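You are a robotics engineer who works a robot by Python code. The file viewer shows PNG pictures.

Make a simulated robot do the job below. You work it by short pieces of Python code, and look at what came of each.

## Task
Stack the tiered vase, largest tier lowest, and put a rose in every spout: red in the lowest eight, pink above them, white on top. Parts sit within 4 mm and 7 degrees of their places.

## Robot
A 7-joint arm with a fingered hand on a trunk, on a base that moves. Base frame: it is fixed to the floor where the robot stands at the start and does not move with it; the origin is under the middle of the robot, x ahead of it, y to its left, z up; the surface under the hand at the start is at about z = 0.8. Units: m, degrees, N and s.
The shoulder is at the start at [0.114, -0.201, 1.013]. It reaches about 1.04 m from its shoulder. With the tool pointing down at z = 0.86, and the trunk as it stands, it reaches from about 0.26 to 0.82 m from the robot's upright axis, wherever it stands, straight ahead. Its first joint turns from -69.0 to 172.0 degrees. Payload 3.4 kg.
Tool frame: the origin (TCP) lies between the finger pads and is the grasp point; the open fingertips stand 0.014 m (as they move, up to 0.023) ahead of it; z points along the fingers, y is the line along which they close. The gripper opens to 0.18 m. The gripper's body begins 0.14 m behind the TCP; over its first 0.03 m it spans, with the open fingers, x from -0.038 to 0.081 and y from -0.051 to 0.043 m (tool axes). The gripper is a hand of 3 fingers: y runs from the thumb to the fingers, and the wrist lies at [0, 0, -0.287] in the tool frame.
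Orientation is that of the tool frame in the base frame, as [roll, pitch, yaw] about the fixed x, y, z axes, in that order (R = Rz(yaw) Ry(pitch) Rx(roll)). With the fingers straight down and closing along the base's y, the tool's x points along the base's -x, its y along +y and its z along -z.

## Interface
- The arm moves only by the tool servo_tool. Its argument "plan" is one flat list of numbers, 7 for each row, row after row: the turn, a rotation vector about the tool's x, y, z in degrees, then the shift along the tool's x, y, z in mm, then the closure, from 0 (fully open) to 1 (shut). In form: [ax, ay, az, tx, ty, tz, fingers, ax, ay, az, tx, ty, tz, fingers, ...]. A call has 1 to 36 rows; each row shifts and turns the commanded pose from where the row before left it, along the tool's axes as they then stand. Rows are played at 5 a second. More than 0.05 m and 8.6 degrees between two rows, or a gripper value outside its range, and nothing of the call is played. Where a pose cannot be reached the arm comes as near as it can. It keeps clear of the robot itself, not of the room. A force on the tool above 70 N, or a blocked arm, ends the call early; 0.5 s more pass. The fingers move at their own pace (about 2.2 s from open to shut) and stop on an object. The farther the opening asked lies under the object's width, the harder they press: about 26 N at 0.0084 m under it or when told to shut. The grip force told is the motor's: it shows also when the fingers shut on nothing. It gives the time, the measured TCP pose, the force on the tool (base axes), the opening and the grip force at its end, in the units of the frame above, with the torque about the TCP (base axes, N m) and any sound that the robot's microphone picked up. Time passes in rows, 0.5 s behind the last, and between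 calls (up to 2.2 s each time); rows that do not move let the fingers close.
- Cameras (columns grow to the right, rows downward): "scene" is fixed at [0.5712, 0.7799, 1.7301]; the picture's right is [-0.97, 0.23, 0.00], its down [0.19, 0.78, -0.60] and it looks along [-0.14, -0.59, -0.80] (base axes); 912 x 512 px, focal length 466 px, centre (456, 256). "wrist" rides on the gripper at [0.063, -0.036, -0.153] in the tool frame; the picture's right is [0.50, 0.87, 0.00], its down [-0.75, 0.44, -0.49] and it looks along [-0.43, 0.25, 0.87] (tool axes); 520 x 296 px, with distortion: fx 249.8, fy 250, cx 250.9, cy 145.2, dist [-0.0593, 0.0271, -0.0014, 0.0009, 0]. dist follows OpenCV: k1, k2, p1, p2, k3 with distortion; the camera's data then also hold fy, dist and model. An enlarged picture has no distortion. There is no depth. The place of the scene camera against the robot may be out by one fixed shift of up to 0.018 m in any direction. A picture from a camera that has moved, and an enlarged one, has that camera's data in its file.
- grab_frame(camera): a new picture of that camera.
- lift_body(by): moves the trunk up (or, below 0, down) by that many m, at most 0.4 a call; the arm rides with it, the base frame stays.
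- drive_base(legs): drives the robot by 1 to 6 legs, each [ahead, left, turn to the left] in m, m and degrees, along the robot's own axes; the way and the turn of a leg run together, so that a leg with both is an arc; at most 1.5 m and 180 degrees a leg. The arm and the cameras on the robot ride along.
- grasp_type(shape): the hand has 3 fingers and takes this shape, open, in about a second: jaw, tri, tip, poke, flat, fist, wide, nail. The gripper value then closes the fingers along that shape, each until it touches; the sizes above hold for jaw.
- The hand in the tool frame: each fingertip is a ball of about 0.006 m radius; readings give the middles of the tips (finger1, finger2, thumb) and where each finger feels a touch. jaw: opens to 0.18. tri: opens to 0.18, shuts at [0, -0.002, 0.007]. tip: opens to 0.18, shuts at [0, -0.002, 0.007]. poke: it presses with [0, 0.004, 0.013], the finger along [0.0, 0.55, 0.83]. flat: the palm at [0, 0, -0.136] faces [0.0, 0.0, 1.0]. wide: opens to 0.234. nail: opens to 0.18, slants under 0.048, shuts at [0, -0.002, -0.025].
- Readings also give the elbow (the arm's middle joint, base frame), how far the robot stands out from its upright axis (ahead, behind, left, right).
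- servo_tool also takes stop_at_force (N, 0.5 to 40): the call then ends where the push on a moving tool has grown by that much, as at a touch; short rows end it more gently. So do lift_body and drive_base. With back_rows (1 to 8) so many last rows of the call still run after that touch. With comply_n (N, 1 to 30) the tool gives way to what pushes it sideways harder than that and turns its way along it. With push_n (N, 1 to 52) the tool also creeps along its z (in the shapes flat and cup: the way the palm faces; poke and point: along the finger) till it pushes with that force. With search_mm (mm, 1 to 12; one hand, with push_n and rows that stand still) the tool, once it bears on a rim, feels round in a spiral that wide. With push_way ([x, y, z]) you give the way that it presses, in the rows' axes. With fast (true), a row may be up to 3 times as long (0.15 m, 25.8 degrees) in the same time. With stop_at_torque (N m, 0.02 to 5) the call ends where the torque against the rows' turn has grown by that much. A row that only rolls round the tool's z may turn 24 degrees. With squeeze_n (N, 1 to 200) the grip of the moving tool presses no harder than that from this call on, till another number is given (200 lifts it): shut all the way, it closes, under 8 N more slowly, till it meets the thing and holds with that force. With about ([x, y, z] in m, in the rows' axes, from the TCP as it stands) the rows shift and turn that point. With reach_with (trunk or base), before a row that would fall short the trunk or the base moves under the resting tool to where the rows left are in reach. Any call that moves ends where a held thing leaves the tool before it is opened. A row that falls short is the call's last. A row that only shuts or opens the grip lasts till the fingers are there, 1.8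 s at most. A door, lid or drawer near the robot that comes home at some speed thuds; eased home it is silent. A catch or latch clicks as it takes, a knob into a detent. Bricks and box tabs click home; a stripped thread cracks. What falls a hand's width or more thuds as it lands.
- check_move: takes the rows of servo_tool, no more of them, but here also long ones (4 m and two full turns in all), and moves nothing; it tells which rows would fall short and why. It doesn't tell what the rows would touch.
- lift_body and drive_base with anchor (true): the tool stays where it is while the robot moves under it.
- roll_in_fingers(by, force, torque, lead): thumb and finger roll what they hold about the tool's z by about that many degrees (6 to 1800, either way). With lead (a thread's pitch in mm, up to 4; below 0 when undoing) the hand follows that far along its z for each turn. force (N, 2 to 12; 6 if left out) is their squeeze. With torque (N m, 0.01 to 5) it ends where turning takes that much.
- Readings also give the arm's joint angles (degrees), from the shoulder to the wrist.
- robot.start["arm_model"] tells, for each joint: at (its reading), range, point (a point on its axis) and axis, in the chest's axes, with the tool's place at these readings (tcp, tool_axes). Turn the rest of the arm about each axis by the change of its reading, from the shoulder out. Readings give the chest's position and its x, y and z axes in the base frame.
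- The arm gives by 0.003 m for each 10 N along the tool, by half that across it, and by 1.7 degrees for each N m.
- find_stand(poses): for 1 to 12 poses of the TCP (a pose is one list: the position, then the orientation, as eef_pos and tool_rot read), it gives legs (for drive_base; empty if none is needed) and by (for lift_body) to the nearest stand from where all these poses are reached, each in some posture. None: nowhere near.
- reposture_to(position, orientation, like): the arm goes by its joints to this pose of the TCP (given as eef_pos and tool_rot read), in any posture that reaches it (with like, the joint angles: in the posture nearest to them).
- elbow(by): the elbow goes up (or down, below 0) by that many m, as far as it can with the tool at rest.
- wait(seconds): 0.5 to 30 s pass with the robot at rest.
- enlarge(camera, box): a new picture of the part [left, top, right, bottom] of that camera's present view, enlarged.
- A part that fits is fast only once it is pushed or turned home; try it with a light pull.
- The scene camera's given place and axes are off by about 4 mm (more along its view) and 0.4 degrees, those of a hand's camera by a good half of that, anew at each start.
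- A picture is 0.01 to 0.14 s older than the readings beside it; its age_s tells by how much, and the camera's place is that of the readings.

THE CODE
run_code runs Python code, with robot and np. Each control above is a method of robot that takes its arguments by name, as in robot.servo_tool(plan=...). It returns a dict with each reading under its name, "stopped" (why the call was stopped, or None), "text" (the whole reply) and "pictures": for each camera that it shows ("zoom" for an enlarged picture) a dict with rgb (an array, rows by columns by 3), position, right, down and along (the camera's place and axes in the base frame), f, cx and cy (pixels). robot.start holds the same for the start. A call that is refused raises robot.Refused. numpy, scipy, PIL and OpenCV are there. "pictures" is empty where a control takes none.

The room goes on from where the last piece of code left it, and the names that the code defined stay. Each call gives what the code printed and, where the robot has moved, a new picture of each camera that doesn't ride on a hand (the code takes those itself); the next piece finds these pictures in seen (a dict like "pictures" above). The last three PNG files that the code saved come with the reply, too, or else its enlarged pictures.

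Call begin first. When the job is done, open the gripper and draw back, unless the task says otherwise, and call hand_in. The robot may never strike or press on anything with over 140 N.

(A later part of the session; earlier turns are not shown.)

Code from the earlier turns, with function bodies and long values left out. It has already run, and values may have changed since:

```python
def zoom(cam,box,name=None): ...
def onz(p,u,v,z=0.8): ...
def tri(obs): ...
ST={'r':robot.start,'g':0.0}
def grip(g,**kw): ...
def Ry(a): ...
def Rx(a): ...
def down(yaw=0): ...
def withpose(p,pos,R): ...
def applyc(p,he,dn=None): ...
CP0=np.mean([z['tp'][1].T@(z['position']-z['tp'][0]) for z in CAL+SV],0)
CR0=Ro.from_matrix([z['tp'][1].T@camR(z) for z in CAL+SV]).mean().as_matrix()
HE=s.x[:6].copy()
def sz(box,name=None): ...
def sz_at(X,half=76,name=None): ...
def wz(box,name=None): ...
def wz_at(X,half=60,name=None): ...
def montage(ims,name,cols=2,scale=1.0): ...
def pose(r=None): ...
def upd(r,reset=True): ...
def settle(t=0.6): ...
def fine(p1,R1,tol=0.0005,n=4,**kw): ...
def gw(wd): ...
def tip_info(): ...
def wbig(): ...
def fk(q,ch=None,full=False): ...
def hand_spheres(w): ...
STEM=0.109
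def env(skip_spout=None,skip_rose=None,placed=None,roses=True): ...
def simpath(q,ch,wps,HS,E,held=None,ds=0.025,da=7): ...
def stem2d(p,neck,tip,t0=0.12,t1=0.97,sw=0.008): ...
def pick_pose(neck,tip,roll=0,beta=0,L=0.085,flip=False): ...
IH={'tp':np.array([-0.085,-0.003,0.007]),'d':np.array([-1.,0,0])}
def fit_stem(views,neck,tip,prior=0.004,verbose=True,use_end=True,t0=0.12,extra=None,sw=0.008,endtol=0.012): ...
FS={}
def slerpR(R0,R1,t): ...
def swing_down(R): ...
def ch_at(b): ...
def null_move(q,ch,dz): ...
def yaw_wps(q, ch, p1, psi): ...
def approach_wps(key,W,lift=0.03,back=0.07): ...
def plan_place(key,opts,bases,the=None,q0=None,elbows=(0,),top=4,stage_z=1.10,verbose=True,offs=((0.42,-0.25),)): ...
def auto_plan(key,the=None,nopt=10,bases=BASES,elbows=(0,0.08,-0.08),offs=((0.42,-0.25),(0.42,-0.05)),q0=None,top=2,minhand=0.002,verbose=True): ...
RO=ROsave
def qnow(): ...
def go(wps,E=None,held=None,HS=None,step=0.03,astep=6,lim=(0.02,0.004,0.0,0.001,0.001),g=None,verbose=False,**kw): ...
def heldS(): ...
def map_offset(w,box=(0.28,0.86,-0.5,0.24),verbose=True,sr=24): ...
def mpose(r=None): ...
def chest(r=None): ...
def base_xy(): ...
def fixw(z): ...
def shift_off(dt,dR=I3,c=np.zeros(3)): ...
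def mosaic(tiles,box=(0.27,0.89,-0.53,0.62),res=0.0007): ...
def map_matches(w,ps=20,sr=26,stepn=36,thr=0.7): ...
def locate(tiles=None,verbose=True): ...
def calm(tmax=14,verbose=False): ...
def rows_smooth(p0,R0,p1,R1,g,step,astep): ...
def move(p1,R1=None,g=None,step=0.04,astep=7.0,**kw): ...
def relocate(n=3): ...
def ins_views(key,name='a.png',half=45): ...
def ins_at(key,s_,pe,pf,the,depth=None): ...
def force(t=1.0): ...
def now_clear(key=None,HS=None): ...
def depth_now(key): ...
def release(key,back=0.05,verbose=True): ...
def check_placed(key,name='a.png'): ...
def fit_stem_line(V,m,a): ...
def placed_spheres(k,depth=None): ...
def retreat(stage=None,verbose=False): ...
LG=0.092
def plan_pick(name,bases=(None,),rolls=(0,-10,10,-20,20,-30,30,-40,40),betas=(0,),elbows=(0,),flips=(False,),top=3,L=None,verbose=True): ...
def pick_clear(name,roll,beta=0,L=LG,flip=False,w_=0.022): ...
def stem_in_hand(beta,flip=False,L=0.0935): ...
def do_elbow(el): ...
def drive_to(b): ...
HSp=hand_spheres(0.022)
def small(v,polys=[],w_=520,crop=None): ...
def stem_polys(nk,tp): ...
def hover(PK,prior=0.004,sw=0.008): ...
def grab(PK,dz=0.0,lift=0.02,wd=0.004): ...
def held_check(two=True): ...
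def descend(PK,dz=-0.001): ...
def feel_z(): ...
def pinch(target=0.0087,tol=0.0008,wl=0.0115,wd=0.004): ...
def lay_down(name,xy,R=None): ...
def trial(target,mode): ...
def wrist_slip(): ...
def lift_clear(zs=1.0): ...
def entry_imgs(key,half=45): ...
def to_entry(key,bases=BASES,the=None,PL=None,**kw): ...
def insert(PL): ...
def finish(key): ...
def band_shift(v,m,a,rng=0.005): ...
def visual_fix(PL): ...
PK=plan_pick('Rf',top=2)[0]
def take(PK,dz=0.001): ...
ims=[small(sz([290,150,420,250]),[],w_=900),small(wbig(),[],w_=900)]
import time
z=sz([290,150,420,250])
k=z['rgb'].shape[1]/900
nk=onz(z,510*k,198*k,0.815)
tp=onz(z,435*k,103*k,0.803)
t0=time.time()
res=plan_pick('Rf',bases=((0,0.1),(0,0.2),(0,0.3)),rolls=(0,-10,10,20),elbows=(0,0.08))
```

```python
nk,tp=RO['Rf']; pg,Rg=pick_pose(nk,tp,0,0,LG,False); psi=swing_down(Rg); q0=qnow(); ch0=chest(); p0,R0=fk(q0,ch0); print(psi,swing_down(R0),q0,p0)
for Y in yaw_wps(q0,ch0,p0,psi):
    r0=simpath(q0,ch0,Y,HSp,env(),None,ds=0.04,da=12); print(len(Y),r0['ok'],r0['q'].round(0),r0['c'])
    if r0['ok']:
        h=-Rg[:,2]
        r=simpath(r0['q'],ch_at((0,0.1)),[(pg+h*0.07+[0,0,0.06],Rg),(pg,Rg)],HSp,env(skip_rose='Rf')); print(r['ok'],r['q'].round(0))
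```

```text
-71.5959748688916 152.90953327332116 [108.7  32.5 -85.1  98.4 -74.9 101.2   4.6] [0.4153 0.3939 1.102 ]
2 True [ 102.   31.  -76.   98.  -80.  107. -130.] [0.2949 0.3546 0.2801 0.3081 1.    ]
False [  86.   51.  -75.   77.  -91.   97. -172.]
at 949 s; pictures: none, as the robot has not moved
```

```python
def yaw_path(p0,R0,p1,psi,frac=(0.0,)):
    psi0=swing_down(R0); dpsi=(psi-psi0+180)%360-180; outs=[]
    for dp in (dpsi,dpsi-360*np.sign(dpsi)):
        if abs(dp)>300: continue
        n=max(1,int(abs(dp)/60)+1)
        outs.append([(p0+(p1-p0)*(i+1)/n,down(psi0+dp*(i+1)/n)) for i in range(n)])
    return outs
def plan_pick2(name,bases=(None,),rolls=(0,-10,10,-20,20),betas=(0,),elbows=(0,),flips=(False,),top=3,L=None,verbose=True):
    nk,tp=RO[name]; E=env(skip_rose=name); HS=hand_spheres(0.022); q0=qnow(); b0=base_xy(); res=[]
    for b in bases:
      b=b0 if b is None else np.array(b); ch=ch_at(b)
      for el in elbows:
        q=null_move(q0,ch,el) if el else q0; p0,R0=fk(q,ch)
        for fl in flips:
          for roll in rolls:
            for be in betas:
                pg,Rg=pick_pose(nk,tp,roll,be,L or LG,fl); h=-Rg[:,2]; psi=swing_down(Rg)
                pa=pg+h*0.07+[0,0,0.06]; pm=np.r_[min(pa[0],0.55),pa[1],1.02]
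                for Y in yaw_path(p0,R0,pm,psi):
                    r0=simpath(q,ch,Y,HS,E,None,ds=0.04,da=12)
                    if not r0['ok']: continue
                    A_=[(pa,Rg),(pg+h*0.05,Rg)]
                    r=simpath(r0['q'],ch,A_+[(pg,Rg)],HS,E,None)
                    if not r['ok']: continue
                    c=r['c']; jm=min(r['jm'],r0['jm']+5)
                    sc=min(c[0]-0.03,c[1]-0.003,c[2]+0.012,c[3]+0.003,r0['c'].min()-0.02,jm*0.002,0.016)+0.05*min(c[0],0.08)+0.0001*min(jm,20)-0.01*np.linalg.norm(b-b0)-0.00005*abs(roll)-0.0002*abs(be)-0.005*abs(el)
                    res.append(dict(sc=sc,roll=roll,beta=be,b=b,el=el,Y=[],A=Y+A_,c=c,jm=jm,q=r['q'],name=name,flip=fl,L=L or LG))
    res.sort(key=lambda r:-r['sc'])
    if verbose:
        for r in res[:top]: print(name,'sc %.0f'%(r['sc']*1000),'roll',r['roll'],'beta',r['beta'],'flip',r['flip'],'base',r['b'].round(2),'el',r['el'],'c',(r['c'][:4]*1000).round(0),'jm %.0f'%r['jm'],'q',r['q'].round(0))
        if not res: print(name,'no plan')
    return res
t0=time.time()
res=plan_pick2('Rf',bases=((0,0.0),(0,0.1),(0,0.2),(0,0.3)),rolls=(0,-10,10,20,-20),elbows=(0,0.08,-0.08),top=8); print(time.time()-t0)
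```

```text
Rf sc 20 roll 0 beta 0 flip False base [0.  0.3] el 0 c [150. 221.   4.  29.] jm 11 q [  87.   56. -102.   48.  -75.   78.  151.]
Rf sc 18 roll -10 beta 0 flip False base [0.  0.3] el 0 c [126. 239.   3.  28.] jm 10 q [  86.   64. -102.   59.  -72.   67.  152.]
Rf sc 18 roll 0 beta 0 flip False base [0.  0.3] el -0.08 c [130. 221.   4.  29.] jm 7 q [ 73.  55. -73.  48. -93.  86. 152.]
Rf sc 17 roll -10 beta 0 flip False base [0.  0.3] el -0.08 c [112. 239.   3.  28.] jm 7 q [ 69.  64. -72.  59. -87.  75. 154.]
Rf sc 17 roll 10 beta 0 flip False base [0.  0.3] el 0 c [148. 173.   2.  25.] jm 11 q [  86.   45. -103.   32.  -77.   89.  147.]
Rf sc 16 roll 10 beta 0 flip False base [0.  0.3] el -0.08 c [148. 173.   2.  25.] jm 7 q [ 78.  45. -75.  32. -99.  95. 147.]
Rf sc 15 roll -20 beta 0 flip False base [0.  0.3] el 0 c [ 92. 233.   1.  25.] jm 10 q [  85.   72. -103.   68.  -68.   55.  150.]
Rf sc 15 roll -20 beta 0 flip False base [0.  0.3] el -0.08 c [ 89. 233.   1.  25.] jm 7 q [ 64.  71. -73.  67. -79.  62. 153.]
1.7937510013580322
at 949 s; pictures: none, as the robot has not moved
```

```python
PK=res[0]; ims=hover(PK,prior=0.006); montage(ims,'a.png')
```

```text
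base [-0.0036, 0.2999, 0.1] None
stem neck [ 0.5959 -0.1702  0.815 ] tip [ 0.6325 -0.2718  0.8001] az -70.2 el -7.9 views [(36, 5.2, True), (10, 4.1, False)] cost 0.8 moved [-0.3  4.1 -2.4]
at 989 s; pictures: scene, a.png
```

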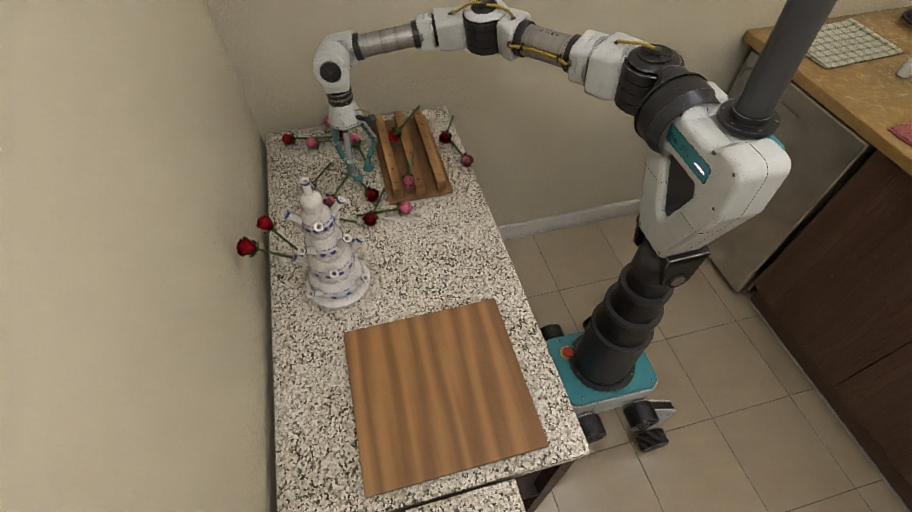

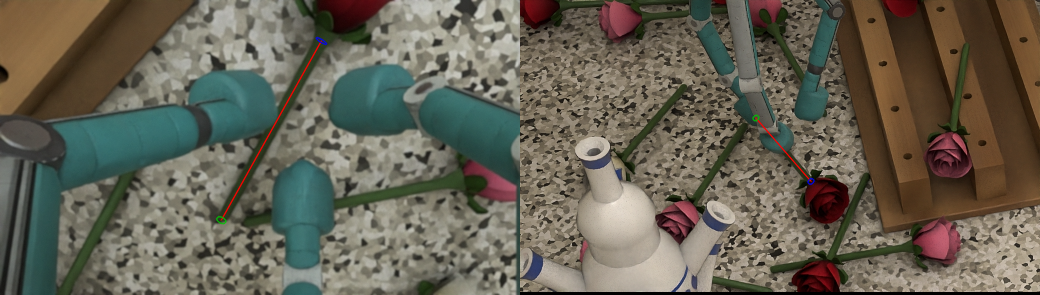

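```python
ims=[]
for sh in ('jaw','tip','nail'):
    if sh!='jaw':
        move(pose()[0]+[0,0,0.0]); 
        if sh=='tip': move(pose()[0]+[0,0,0.07],step=0.02)
        r=upd(robot.grasp_type(shape=sh),False); ST['g']=0
    print(sh)
    for w_ in (0.04,0.02,0.012,0.008,0.004):
        grip(gw(w_)); settle(0.5); print(w_,end=''); tip_info()
    ims.append(small(wz([170,70,330,170]),[]))
    grip(1.0,squeeze_n=5); settle(1.5); print('shut 5N',end=''); tip_info()
    grip(1.0,squeeze_n=200); settle(1.0); print('shut full',end=''); tip_info()
    ims.append(small(wz([170,70,330,170]),[]))
    grip(gw(0.022))
montage(ims,'a.png')
```

```text
jaw
0.04 tips [[22.4, 13.3, 7.5], [-22.2, 13.2, 7.5], [0.2, -25.1, 7.1]] touch None w 0.0388 gf 0.1
0.02 tips [[13.6, 8.6, 7.4], [-14.8, 8.2, 7.6], [-0.4, -16.7, 7.2]] touch None w 0.0216 gf 0.1
0.012 tips [[10.1, 6.6, 6.7], [-10.8, 6.7, 6.7], [0.2, -12.8, 7.0]] touch None w 0.0124 gf 0.0
0.008 tips [[8.9, 5.3, 6.6], [-8.7, 5.8, 7.2], [0.9, -9.8, 7.5]] touch None w 0.0081 gf 0.0
0.004 tips [[6.5, 4.4, 7.3], [-7.0, 4.0, 7.0], [-0.5, -7.9, 6.9]] touch None w 0.0031 gf 0.0
shut 5N tips [[3.8, 2.9, 7.7], [-5.2, 2.2, 7.8], [0.2, -4.9, 7.1]] touch None w 0.0002 gf 5.2
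shut full tips [[2.9, 4.2, 7.9], [-4.4, 2.3, 7.0], [-0.1, -2.0, 6.2]] touch None w 0.0002 gf 26.5
tip
0.04 tips [[22.0, 13.4, 6.8], [-21.7, 12.4, 7.7], [-0.8, -27.7, 6.9]] touch None w 0.0391 gf 0.1
0.02 tips [[13.0, 7.8, 6.6], [-13.8, 8.2, 6.6], [-0.5, -17.2, 7.0]] touch None w 0.0198 gf 0.0
0.012 tips [[9.8, 5.7, 7.8], [-9.7, 6.6, 7.2], [0.6, -11.5, 7.2]] touch None w 0.0119 gf 0.0
0.008 tips [[9.1, 4.9, 7.0], [-8.9, 4.7, 6.7], [0.2, -9.7, 7.1]] touch None w 0.0083 gf 0.1
0.004 tips [[6.4, 4.4, 7.8], [-7.1, 4.0, 7.0], [0.2, -7.9, 7.6]] touch None w 0.0033 gf 0.0
shut 5N tips [[4.4, 3.3, 7.1], [-5.2, 2.7, 8.1], [-0.3, -5.2, 7.2]] touch None w 0.0 gf 5.3
shut full tips [[3.5, 3.5, 6.6], [-3.9, 3.4, 6.6], [-0.8, -1.5, 4.8]] touch None w 0.0 gf 26.4
nail
0.04 tips [[23.1, 13.7, -24.9], [-22.4, 12.4, -24.4], [0.0, -26.9, -24.4]] touch None w 0.0405 gf 0.0
0.02 tips [[14.1, 8.4, -25.2], [-14.5, 7.7, -25.7], [0.7, -16.9, -25.2]] touch None w 0.0197 gf 0.1
0.012 tips [[10.4, 5.1, -25.3], [-10.0, 5.5, -25.2], [0.2, -12.3, -25.4]] touch None w 0.0123 gf 0.2
0.008 tips [[8.1, 4.9, -24.8], [-9.9, 4.6, -25.1], [-0.7, -11.2, -25.8]] touch None w 0.008 gf 0.1
0.004 tips [[6.1, 3.7, -25.1], [-7.0, 4.8, -24.8], [-0.3, -8.9, -24.5]] touch None w 0.0047 gf 0.1
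shut 5N tips [[5.6, 2.4, -25.4], [-5.4, 3.4, -23.9], [-0.2, -5.1, -25.0]] touch None w 0.0 gf 5.3
shut full tips [[4.0, 2.6, -26.1], [-3.3, 2.0, -26.1], [0.6, -3.9, -27.0]] touch None w 0.0 gf 26.3
at 1036 s; pictures: scene, a.png
```

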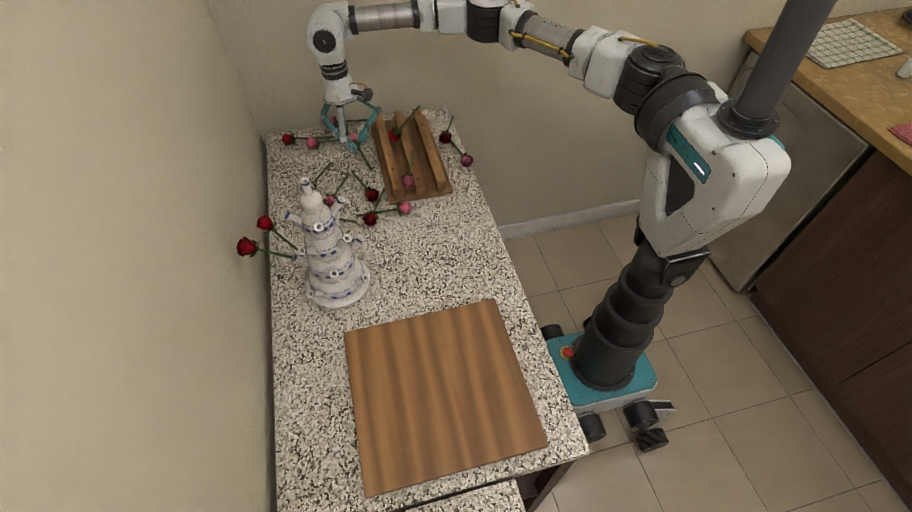

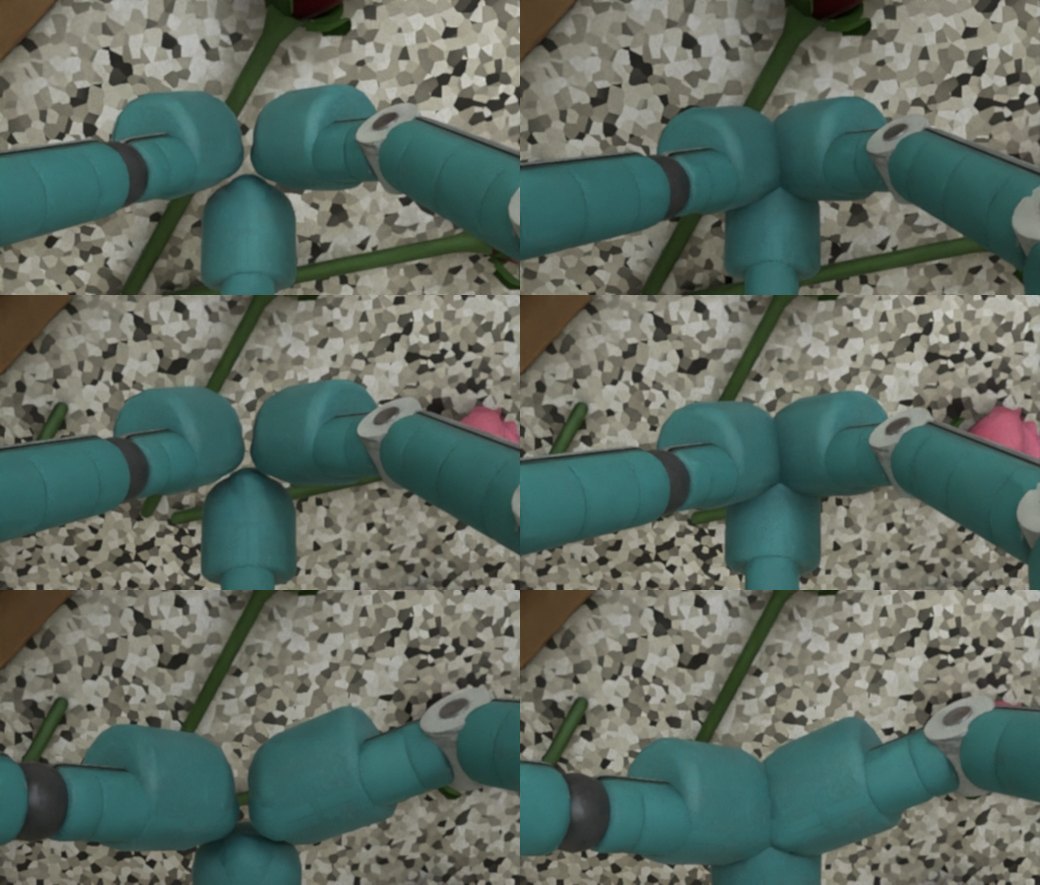

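```python
r=upd(robot.grasp_type(shape='jaw'),False); ST['g']=0; grip(gw(0.022)); 
def lie_prior(a,b): return np.r_[(a[2]-0.8153)/0.0007,(b[2]-0.803)/0.0005]
def refit(name,lie=True,prior=0.004,sw=0.008):
    nk,tp=RO[name]; c=(nk+tp)/2; V=[wz_at(c,130),sz_at(c)]
    nk,tp=fit_stem(V,nk,tp,prior=prior,sw=sw,extra=lie_prior if lie else None); RO[name]=(nk,tp)
    return [small(v,stem_polys(nk,tp)) for v in V]
go(PK['A'][-1:],env(skip_rose='Rf'),HS=HSp); calm(); ims=refit('Rf')
descend(PK,dz=0.0); ims.append(small(wz([170,70,330,170]),stem_polys(*RO['Rf'])))
grip(1.0,squeeze_n=4); tip_info()
for i in range(4): settle(1.0); tip_info()
ims.append(small(wz([170,70,330,170]),stem_polys(*RO['Rf'])))
montage(ims,'a.png')
```

```text
stem neck [ 0.5959 -0.1684  0.8156] tip [ 0.6327 -0.2702  0.803 ] az -70.1 el -6.7 views [(34, 5.2, True), (9, 4.2, False)] cost 1.2 moved [0.2 1.6 2.9]
 tips [[5.3, 4.6, 6.3], [-4.7, 3.8, 6.0], [-0.2, -11.9, 7.1]] touch [[0.004, 0.0003, 0.007], [-0.0027, 0.001, 0.0073], [0.0004, -0.0072, 0.0075]] w 0.0047 gf 4.5
 tips [[5.3, 4.6, 6.3], [-4.7, 3.8, 6.0], [-0.2, -10.7, 6.7]] touch [[0.0032, 0.0013, 0.0063], [-0.0027, 0.0008, 0.0067], [0.0002, -0.0067, 0.0067]] w 0.0048 gf 4.5
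 tips [[5.3, 4.6, 6.3], [-4.7, 3.8, 6.0], [-0.2, -10.7, 6.7]] touch [[0.0033, 0.0009, 0.0072], [-0.0032, 0.0009, 0.0071], [0.0003, -0.0068, 0.0055]] w 0.0048 gf 3.8
 tips [[5.3, 4.6, 6.3], [-4.7, 3.8, 6.0], [-0.2, -10.7, 6.7]] touch [[0.0015, 0.0013, 0.0071], [-0.0028, 0.0007, 0.0064], [0.0001, -0.0074, 0.0056]] w 0.0048 gf 3.8
 tips [[5.3, 4.6, 6.3], [-4.7, 3.8, 6.0], [-0.2, -10.7, 6.7]] touch [[0.0016, 0.0005, 0.0065], [-0.0025, 0.0013, 0.0075], [0.0001, -0.007, 0.0057]] w 0.0048 gf 4.0
at 1060 s; pictures: scene, a.png
```

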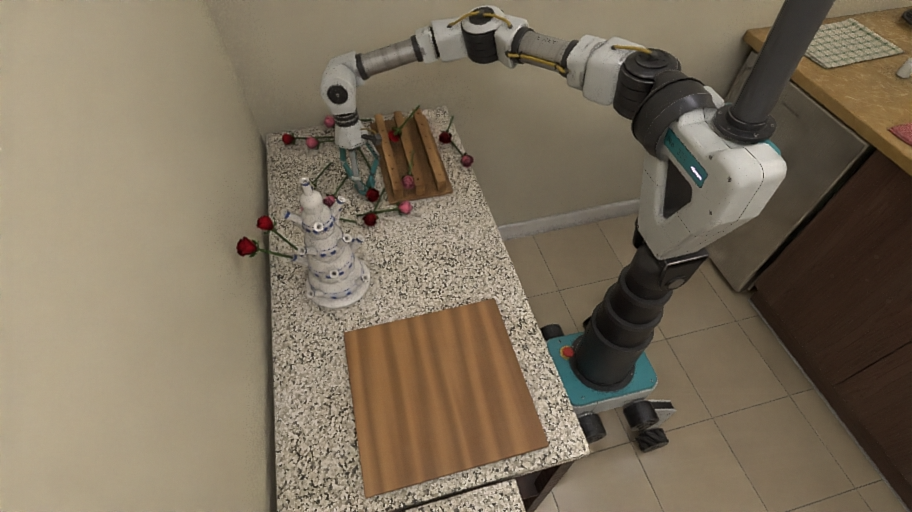

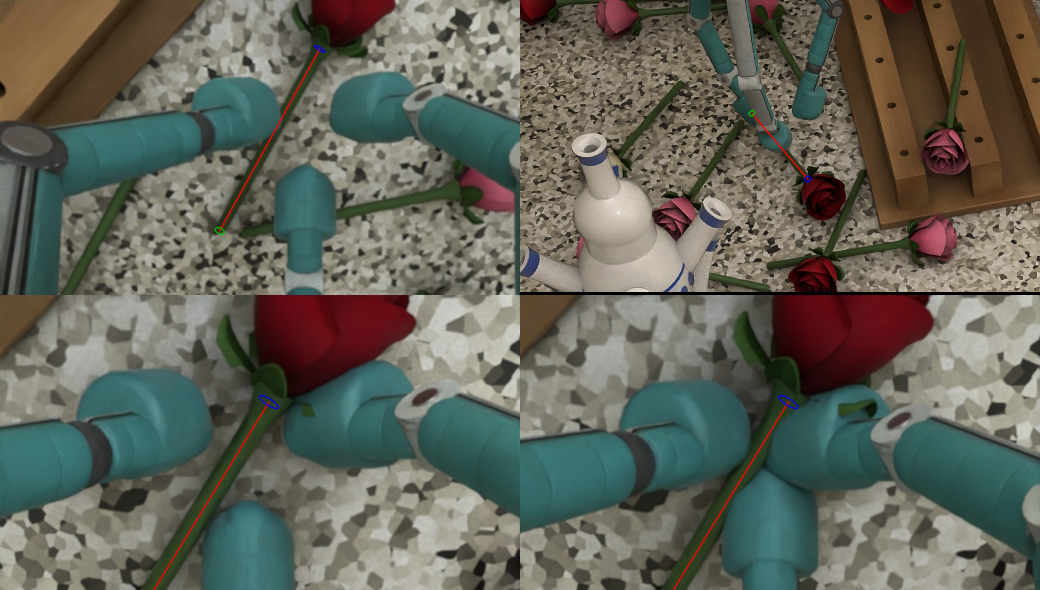

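```python
def tinfo(n=4):
    T=[];Tc=[];g=[]
    for i in range(n):
        settle(0.5); r=ST['r']; T.append(r['fingertips']); g.append(r['gripper_force'])
        t=r.get('touch') or [None]*3; Tc.append([x if x is not None else [np.nan]*3 for x in t])
    with np.errstate(all='ignore'):
        import warnings; warnings.simplefilter('ignore'); Tm=np.nanmean(np.array(Tc,float),0)
    print(' tips',(np.mean(T,0)*1000).round(1).tolist(),'touch',(Tm*1000).round(1).tolist(),'w',r['gripper_width'],'gf %.1f'%np.mean(g))
    return Tm
IH['tp']=IH['tp']+[0,-0.0014,-0.0018]
def held_check(two=True):
    p,R=pose(); tp_=p+R@IH['tp']; nk_=tp_-R@IH['d']*STEM; V=[wz([90,60,350,250]),sz_at((nk_+tp_)/2)]
    Lg=-IH['tp'][0]/IH['d'][0]*-1
    def ex(a,b):
        a=R.T@(a-p); b=R.T@(b-p); g=a+(b-a)*(0-a[0])/(b[0]-a[0]); return np.r_[(g[1:]-GC)/0.0008,(np.linalg.norm(b-g)-abs(Lg))/0.0015]
    nk_,tp_=fit_stem(V if two else V[:1],nk_,tp_,prior=0.012,t0=0.35,extra=ex,sw=0.012,verbose=False)
    old=IH['tp'].copy(); IH['tp']=R.T@(tp_-p); IH['d']=R.T@(tp_-nk_)/STEM
    print(' in hand tip',(IH['tp']*1000).round(1),'d',IH['d'].round(3),'change',((IH['tp']-old)*1000).round(1),FS)
    return [small(v,stem_polys(nk_,tp_)) for v in V]
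GC=np.array([-0.003,0.0067])
move(pose()[0]+[0,0,0.012],step=0.004); calm(); tinfo(); ims=held_check(); wrist_slip()
for i in range(3):
    settle(10); tinfo(); wrist_slip()
ims+=held_check(); montage(ims,'a.png')
```

```text
tips [[5.3, 4.6, 6.3], [-4.3, 2.8, 7.4], [-0.2, -10.7, 6.7]] touch [[3.3, 0.8, 7.1], [-1.9, 1.0, 7.1], [0.2, -7.0, 6.0]] w 0.0048 gf 4.0
 in hand tip [-92.9  -4.5   0.3] d [-0.998 -0.009 -0.069] change [ 0.1 -1.5 -6.4] {'n': 1, 'cost': np.float64(0.7391635617615102), 'ends': 1}
 slip lateral -0.4 axial -0.1
 tips [[5.3, 4.6, 6.3], [-4.3, 2.8, 7.4], [-0.2, -10.7, 6.7]] touch [[3.3, 1.0, 7.3], [-1.5, 1.0, 6.8], [0.0, -7.3, 6.0]] w 0.0048 gf 3.8
 slip lateral -0.4 axial 0.2
 tips [[5.3, 4.6, 6.3], [-4.3, 2.8, 7.4], [-0.2, -10.7, 6.7]] touch [[3.0, 1.0, 6.0], [-1.7, 1.1, 6.0], [0.1, -7.4, 5.9]] w 0.0053 gf 3.9
 slip lateral -0.7 axial -0.9
 tips [[5.3, 4.6, 6.3], [-4.3, 2.8, 7.4], [-0.2, -10.7, 6.7]] touch [[3.1, 1.0, 5.9], [-2.2, 1.1, 6.0], [0.3, -6.9, 5.9]] w 0.0053 gf 4.1
 slip lateral -0.7 axial -0.9
 in hand tip [-92.9  -4.    1.3] d [-0.998 -0.004 -0.06 ] change [-0.   0.5  0.9] {'n': 1, 'cost': np.float64(0.5828447582586556), 'ends': 1}
at 1105 s; pictures: scene, a.png
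```

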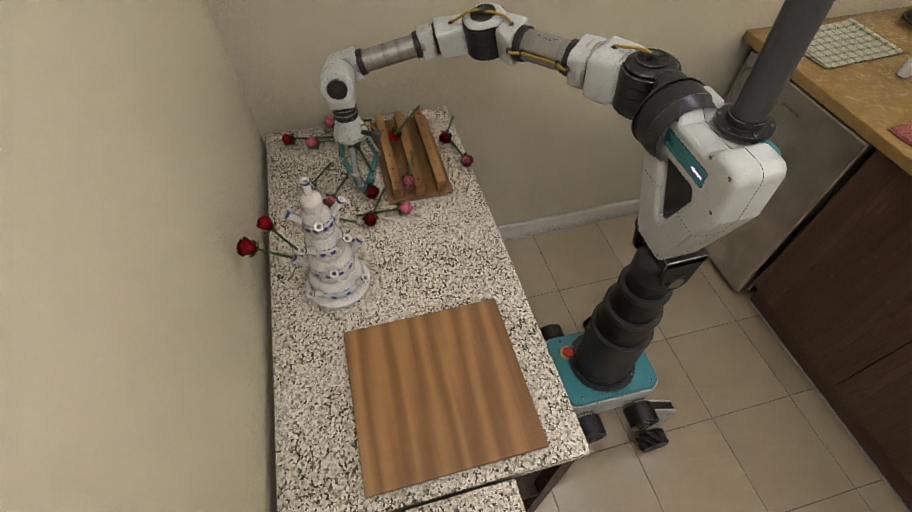

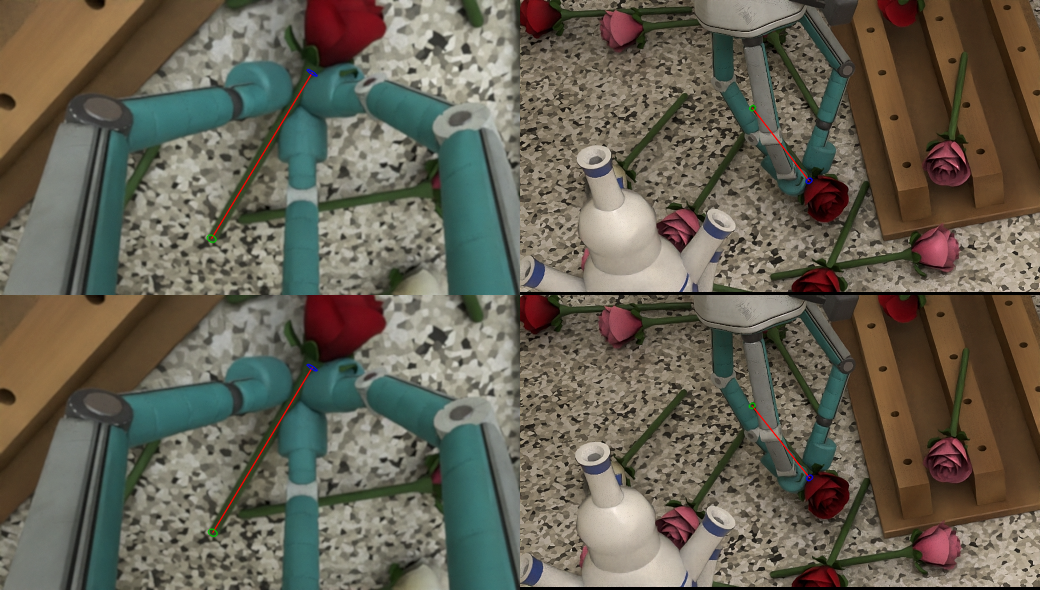

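```python
def tip2d():
    p,R=pose(); tp_=p+R@IH['tp']; nk_=tp_-R@IH['d']*STEM; z=zoom('wrist',[90,60,350,250]); z=applyc(withpose(z,p+R@CP0,R@CR0),HE)
    o=stem2d(z,nk_,tp_,t0=0.4,sw=0.012)
    print('  tip px',None if o is None or o['end'] is None else o['end'].round(1),'px/mm %.2f'%(z['f']/((tp_-z['position'])@z['along'])/1000)); return o
tip2d()
p,R=pose()
move(p+[0,0,0.012],step=0.01)
for i in range(2):
    move(p+[0,0,0.014],Ry(12)@R,step=0.04,astep=7); move(p+[0,0,0.014],Ry(-12)@R,step=0.04,astep=7)
move(p,R); calm(); tinfo(); tip2d()
grip(1.0,squeeze_n=6); tinfo(); tip2d(); settle(10); tinfo(); tip2d()
```

```text
tip px [211.3 239.9] px/mm 1.81
 tips [[4.9, 3.7, 6.7], [-4.3, 2.8, 7.4], [-0.2, -10.7, 6.7]] touch [[nan, nan, nan], [nan, nan, nan], [-0.2, -6.4, 6.0]] w 0.0055 gf 4.1
  tip px [208.5 253.9] px/mm 1.81
 tips [[3.5, 4.6, 6.9], [-3.9, 2.5, 6.9], [0.1, -9.9, 6.8]] touch [[nan, nan, nan], [nan, nan, nan], [-0.1, -7.2, 5.0]] w 0.0055 gf 6.1
  tip px [207.6 254. ] px/mm 1.81
 tips [[3.5, 4.6, 6.9], [-3.9, 2.5, 6.9], [0.1, -9.9, 6.8]] touch [[nan, nan, nan], [nan, nan, nan], [-0.3, -7.0, 5.0]] w 0.0055 gf 6.4
  tip px [207.7 254. ] px/mm 1.81
at 1138 s; pictures: scene, 1454_zoom.png, 1460_zoom.png, 1466_zoom.png
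```

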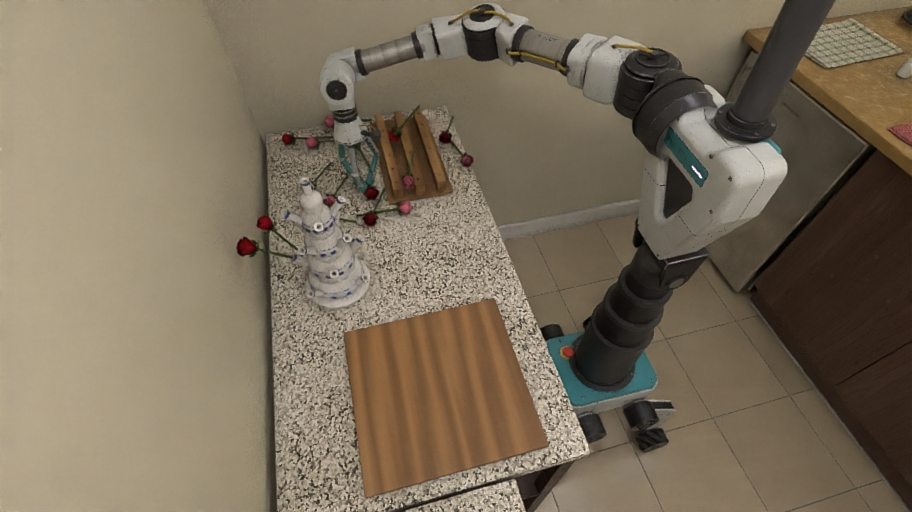

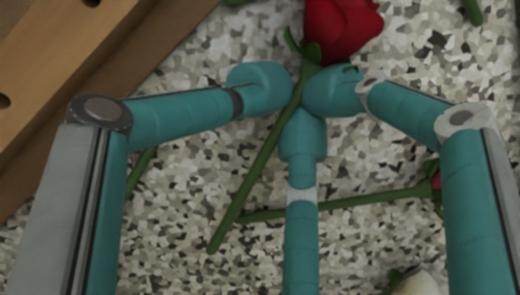

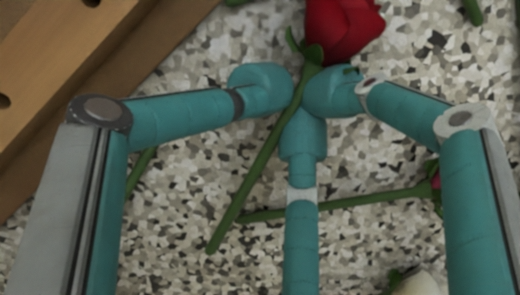

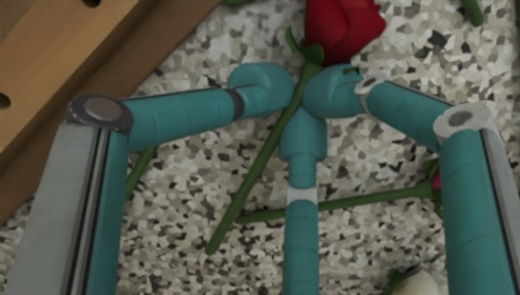

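```python
def wiggle(n=2):
    p,R=pose()
    move(p+[0,0,0.012],step=0.01)
    for i in range(n):
        move(p+[0,0,0.014],Ry(12)@R,step=0.04,astep=7); move(p+[0,0,0.014],Ry(-12)@R,step=0.04,astep=7)
    move(p,R); calm(); tinfo(); tip2d()
ims=held_check()
wiggle(); wiggle()
ims+=held_check(); montage(ims,'a.png')
```

```text
in hand tip [-91.8  -3.8  -9.4] d [-0.985 -0.006 -0.173] change [  1.1   0.2 -10.6] {'n': 1, 'cost': np.float64(0.6009163017751022), 'ends': 1}
  >> stopped in row 9: the held thing left the tool; the commanded pose is now the measured one
 tips [[4.7, 1.8, 8.3], [-4.1, 2.4, 8.4], [0.2, -6.1, 7.4]] touch [[nan, nan, nan], [nan, nan, nan], [nan, nan, nan]] w 0.0 gf 6.1
  tip px None px/mm 1.90
 tips [[4.7, 1.8, 8.3], [-4.1, 2.4, 8.4], [0.2, -6.1, 7.4]] touch [[nan, nan, nan], [nan, nan, nan], [nan, nan, nan]] w 0.0 gf 6.0
  tip px [234.9 223.7] px/mm 1.90
 in hand tip [-91.8  -3.7  -9.4] d [-0.985 -0.008 -0.173] change [-0.  0. -0.] {'n': 0, 'cost': np.float64(0.00026964934111695094), 'ends': 0}
at 1176 s; pictures: scene, a.png
```

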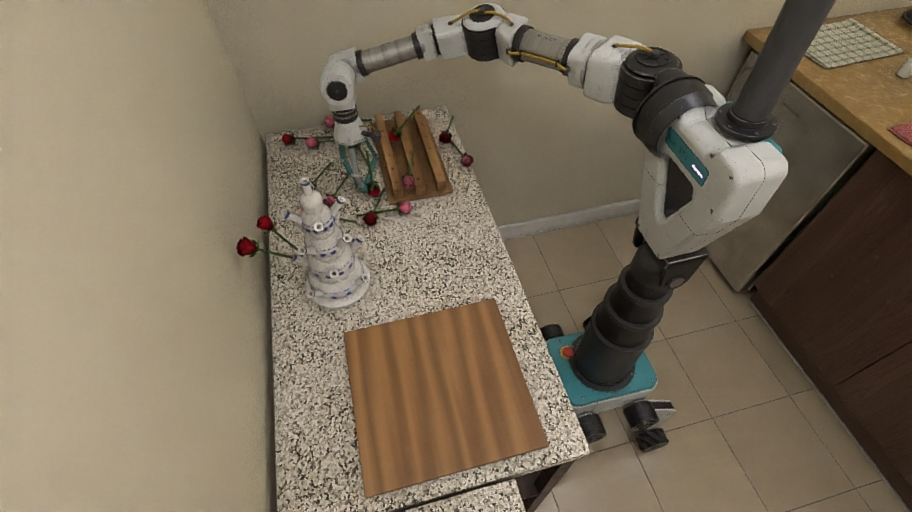

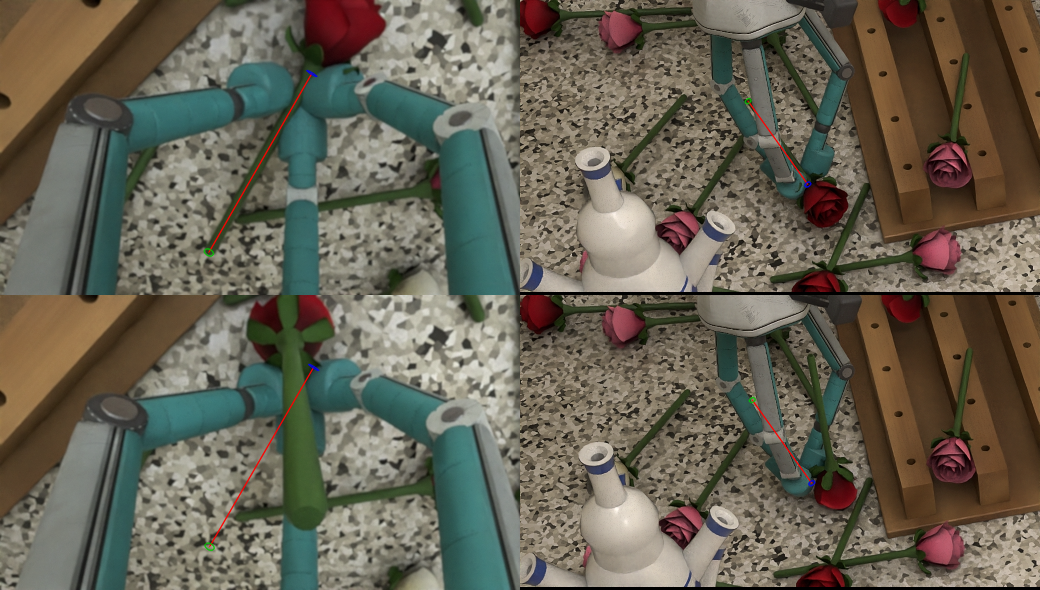

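```python
t0=time.time(); settle(10); print('wall for wait 10',time.time()-t0)
t0=time.time(); grip(gw(0.03),squeeze_n=200); print('wall for grip',time.time()-t0); settle(1.5)
ims=[small(wz([90,20,420,250]),[]),small(sz_at(RO['Rf'][0]),[])]; montage(ims,'a.png')
```

```text
wall for wait 10 12.929364919662476
wall for grip 1.7729496955871582
at 1189 s; pictures: scene, a.png
```

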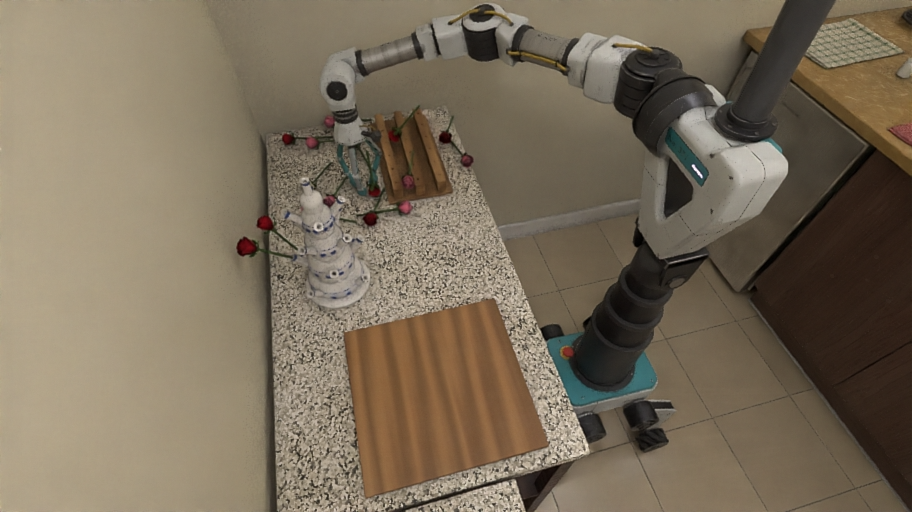

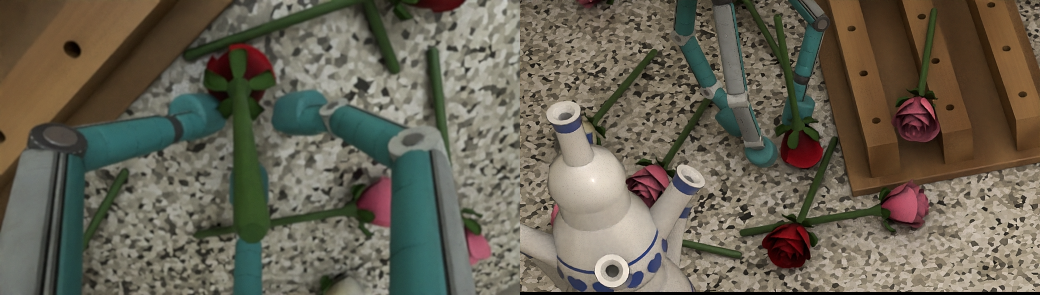

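```python
V=[wz([90,20,420,250]),sz_at(RO['Rf'][0])]
s0=V[0]['rgb'].shape[1]/520; s1=V[1]['rgb'].shape[1]/520
nk=tri([(V[0],239*s0,80*s0),(V[1],(797-520)*s1,122*s1)]); tp=tri([(V[0],252*s0,228*s0),(V[1],(778-520)*s1,16*s1)]); print(nk,tp)
```

```text
(array([ 0.5771, -0.163 ,  0.8433]), [1.93, 1.93]) (array([ 0.5781, -0.1653,  0.9494]), [0.2, 0.2])
at 1189 s; pictures: 1516_zoom.png, 1517_zoom.png
```

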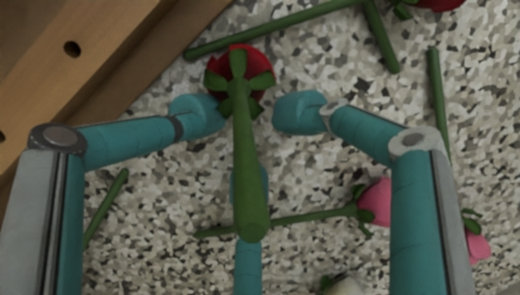

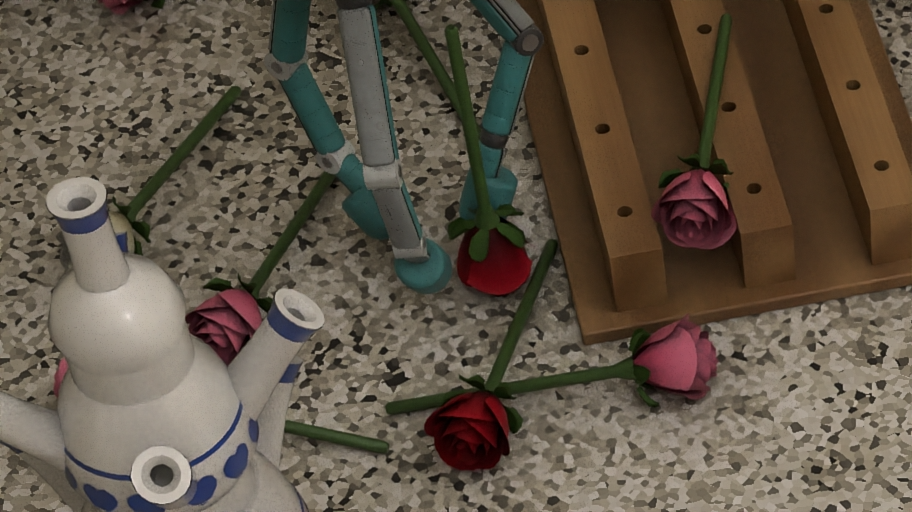

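```python
nk,tp=fit_stem(V,np.array([0.5778,-0.165,0.8405]),np.array([0.5778,-0.165,0.9495]),prior=0.003); RO['Rf']=(nk,tp)
c=(nk+tp)/2; p,R=pose(); psi=swing_down(R); print(p,psi,qnow())
grip(gw(0.05)); move(p+[0,0,0.025],down(psi),step=0.006,astep=2)
move(np.r_[c[:2],p[2]+0.025],down(psi),step=0.006); move(np.r_[c[:2],p[2]+0.025],down(psi+40),astep=5); calm()
R=down(psi+40); fine(np.r_[c[:2],0.855],R); print(now_clear(HS=hand_spheres(0.05)))
ims=[small(wz([90,20,420,250]),[]),small(sz_at(nk),[])]; montage(ims,'a.png')
```

```text
stem neck [ 0.579  -0.1657  0.8402] tip [ 0.579  -0.1661  0.9492] az -87.0 el 89.8 views [(23, 5.8, False), (28, 5.5, True)] cost 0.5 moved [ 1.2 -1.1 -0.3]
[ 0.6057 -0.1824  0.8288] -69.99053141043893 [  87.3   58.5 -100.1   53.8  -77.4   78.8  153.8]
[132. 234.  22.  15.]
at 1201 s; pictures: scene, a.png
```

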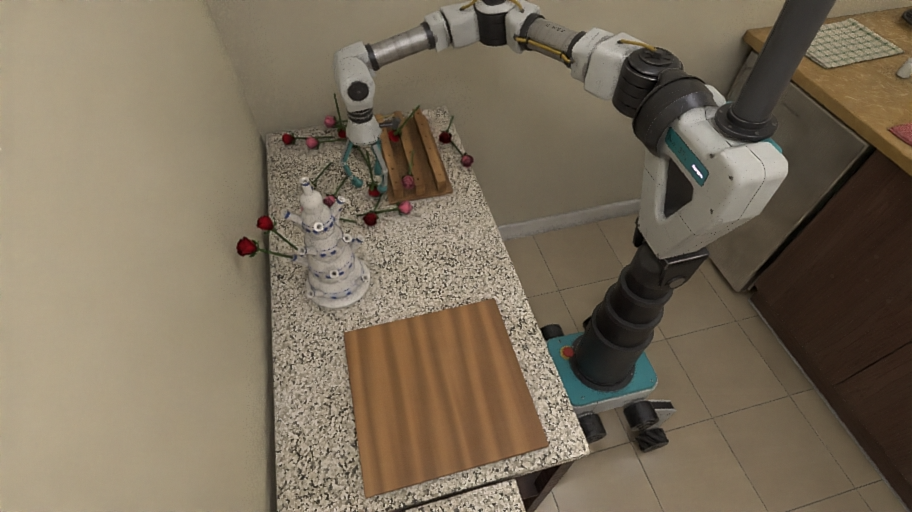

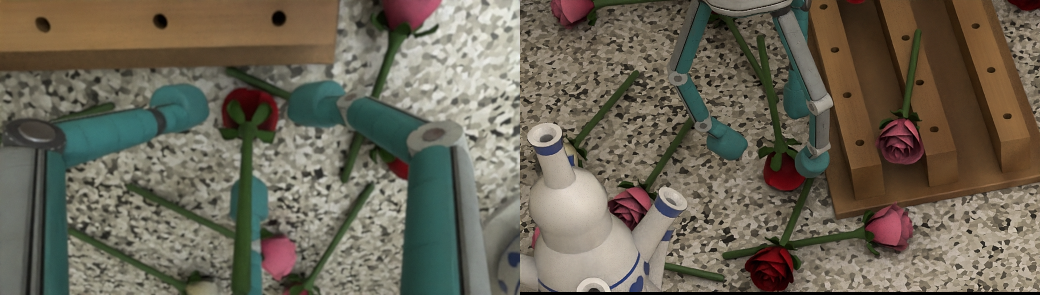

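```python
for h_ in (0.848,0.841,0.835,0.829,0.823,0.817):
    r=move(np.r_[c[:2],h_+0.007],R,step=0.003,stop_at_force=2.5); calm()
    if r['stopped']: break
    grip(1.0,squeeze_n=2); 
    for i in range(12):
        w0=ST['r']['gripper_width']; settle(0.5)
        if ST['r']['gripper_force']>1.2: break
    print('h',h_,end=''); T=tinfo(3); print('   radius',np.round(np.hypot(T[:,0],T[:,1])*1000,1),'height',np.round((pose()[0][2]-T[:,2]-0.8005)*1000,1))
    grip(gw(0.046)); settle(0.5)
ims=[small(wz([90,20,420,250]),[]),small(sz_at(nk),[])]; montage(ims,'a.png')
```

```text
h 0.848 tips [[5.2, 2.5, 6.6], [-6.2, 3.5, 7.5], [0.5, -8.9, 6.5]] touch [[1.7, 0.5, 6.8], [-3.4, 0.7, 7.4], [-1.0, -4.0, 7.2]] w 0.0027 gf 2.1
   radius [1.7 3.5 4.1] height [47.7 47.2 47.3]
h 0.841 tips [[8.9, 5.2, 6.9], [-5.5, 3.3, 8.1], [0.0, -7.0, 7.5]] touch [[5.2, 1.7, 9.4], [-3.1, 1.8, 11.8], [2.1, -3.0, 8.0]] w 0.0022 gf 2.0
   radius [5.5 3.6 3.7] height [39.2 36.8 40.6]
h 0.835 tips [[13.7, 7.9, 7.2], [-10.9, 6.1, 7.9], [-0.5, -11.9, 6.3]] touch [[12.4, 4.7, 12.1], [-10.1, 5.3, 12.8], [1.0, -7.7, 10.2]] w 0.0144 gf 2.3
   radius [13.2 11.4  7.8] height [29.8 29.1 31.7]
h 0.829 tips [[16.1, 9.0, 7.0], [-15.7, 9.5, 7.2], [0.3, -19.1, 6.7]] touch [[13.0, 7.3, 10.2], [-12.8, 7.1, 9.9], [-0.2, -15.8, 10.4]] w 0.0277 gf 2.1
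   radius [14.9 14.6 15.8] height [25.7 25.9 25.4]
h 0.823 tips [[17.8, 9.7, 6.5], [-17.6, 11.1, 7.5], [0.3, -22.3, 7.5]] touch [[13.8, 7.1, 8.0], [-14.2, 7.1, 7.9], [-0.9, -16.7, 7.9]] w 0.0316 gf 1.9
   radius [15.5 15.9 16.7] height [20.8 21.  20.9]
h 0.817 tips [[20.3, 11.4, 7.2], [-18.5, 10.9, 6.8], [-0.5, -22.9, 6.5]] touch [[17.1, 9.2, 8.8], [-14.8, 7.9, 8.1], [0.8, -17.9, 8.1]] w 0.0335 gf 2.1
   radius [19.4 16.8 17.9] height [13.9 14.5 14.5]
at 1262 s; pictures: scene, a.png
```

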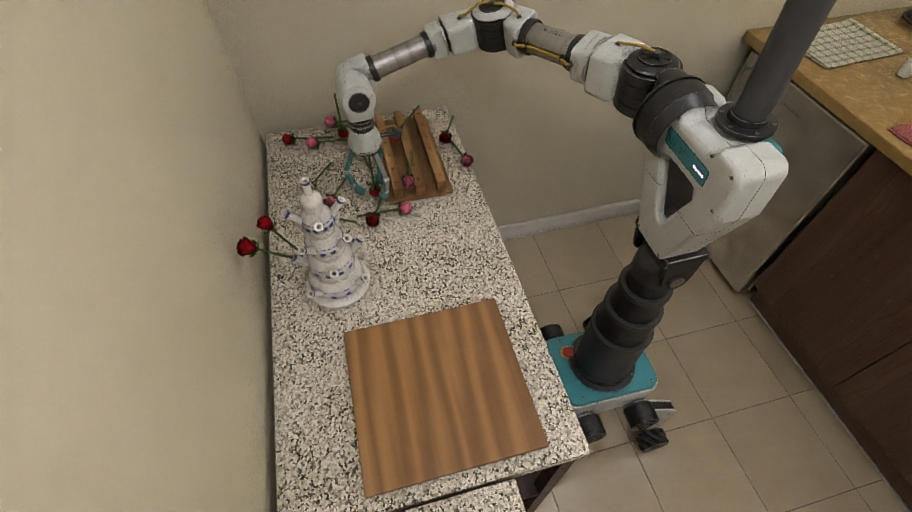

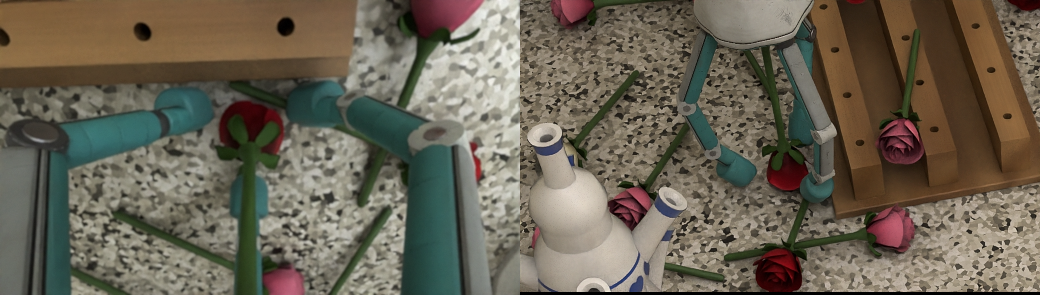

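```python
ims=refit('Rf',lie=False,prior=0.002); nk,tp=RO['Rf']; c=(nk+tp)/2
move(np.r_[c[:2],0.857],R,step=0.006); calm(); fine(np.r_[c[:2],0.857],R)
grip(gw(0.012),squeeze_n=8); grip(1.0); tinfo()
move(pose()[0]+[0,0,0.008],step=0.004); calm(); tinfo()
ims=[small(wz([90,20,420,250]),[]),small(sz_at(nk),[])]
p,R=pose()
for i in range(2):
    move(p+[0,0,0.008],Rx(12)@R,step=0.04,astep=7); move(p+[0,0,0.008],Rx(-12)@R,step=0.04,astep=7)
move(p,R); calm(); tinfo()
ims+=[small(wz([90,20,420,250]),[]),small(sz_at(nk),[])]; montage(ims,'a.png')
```

```text
stem neck [ 0.5768 -0.1666  0.8343] tip [ 0.577  -0.1657  0.9433] az 81.6 el 89.5 views [(33, 5.7, False), (34, 5.1, True)] cost 8.7 moved [-2.1  0.3 -5.9]
 tips [[6.2, 4.1, 6.8], [-7.1, 3.9, 6.4], [0.4, -6.2, 6.8]] touch [[1.9, 1.1, 7.2], [-4.0, 2.0, 6.9], [-1.2, -2.1, 6.6]] w 0.0034 gf 5.3
 tips [[5.2, 3.1, 7.2], [-6.6, 4.0, 6.5], [0.1, -7.2, 7.5]] touch [[2.0, 1.4, 7.3], [-3.6, 1.8, 6.6], [-1.1, -3.1, 6.9]] w 0.0018 gf 5.4
 tips [[5.7, 3.8, 6.2], [-6.5, 3.7, 6.8], [-0.1, -5.9, 6.8]] touch [[2.2, 2.1, 6.8], [-3.2, 2.0, 7.2], [-1.2, -2.1, 7.1]] w 0.0027 gf 7.1
at 1297 s; pictures: scene, a.png
```

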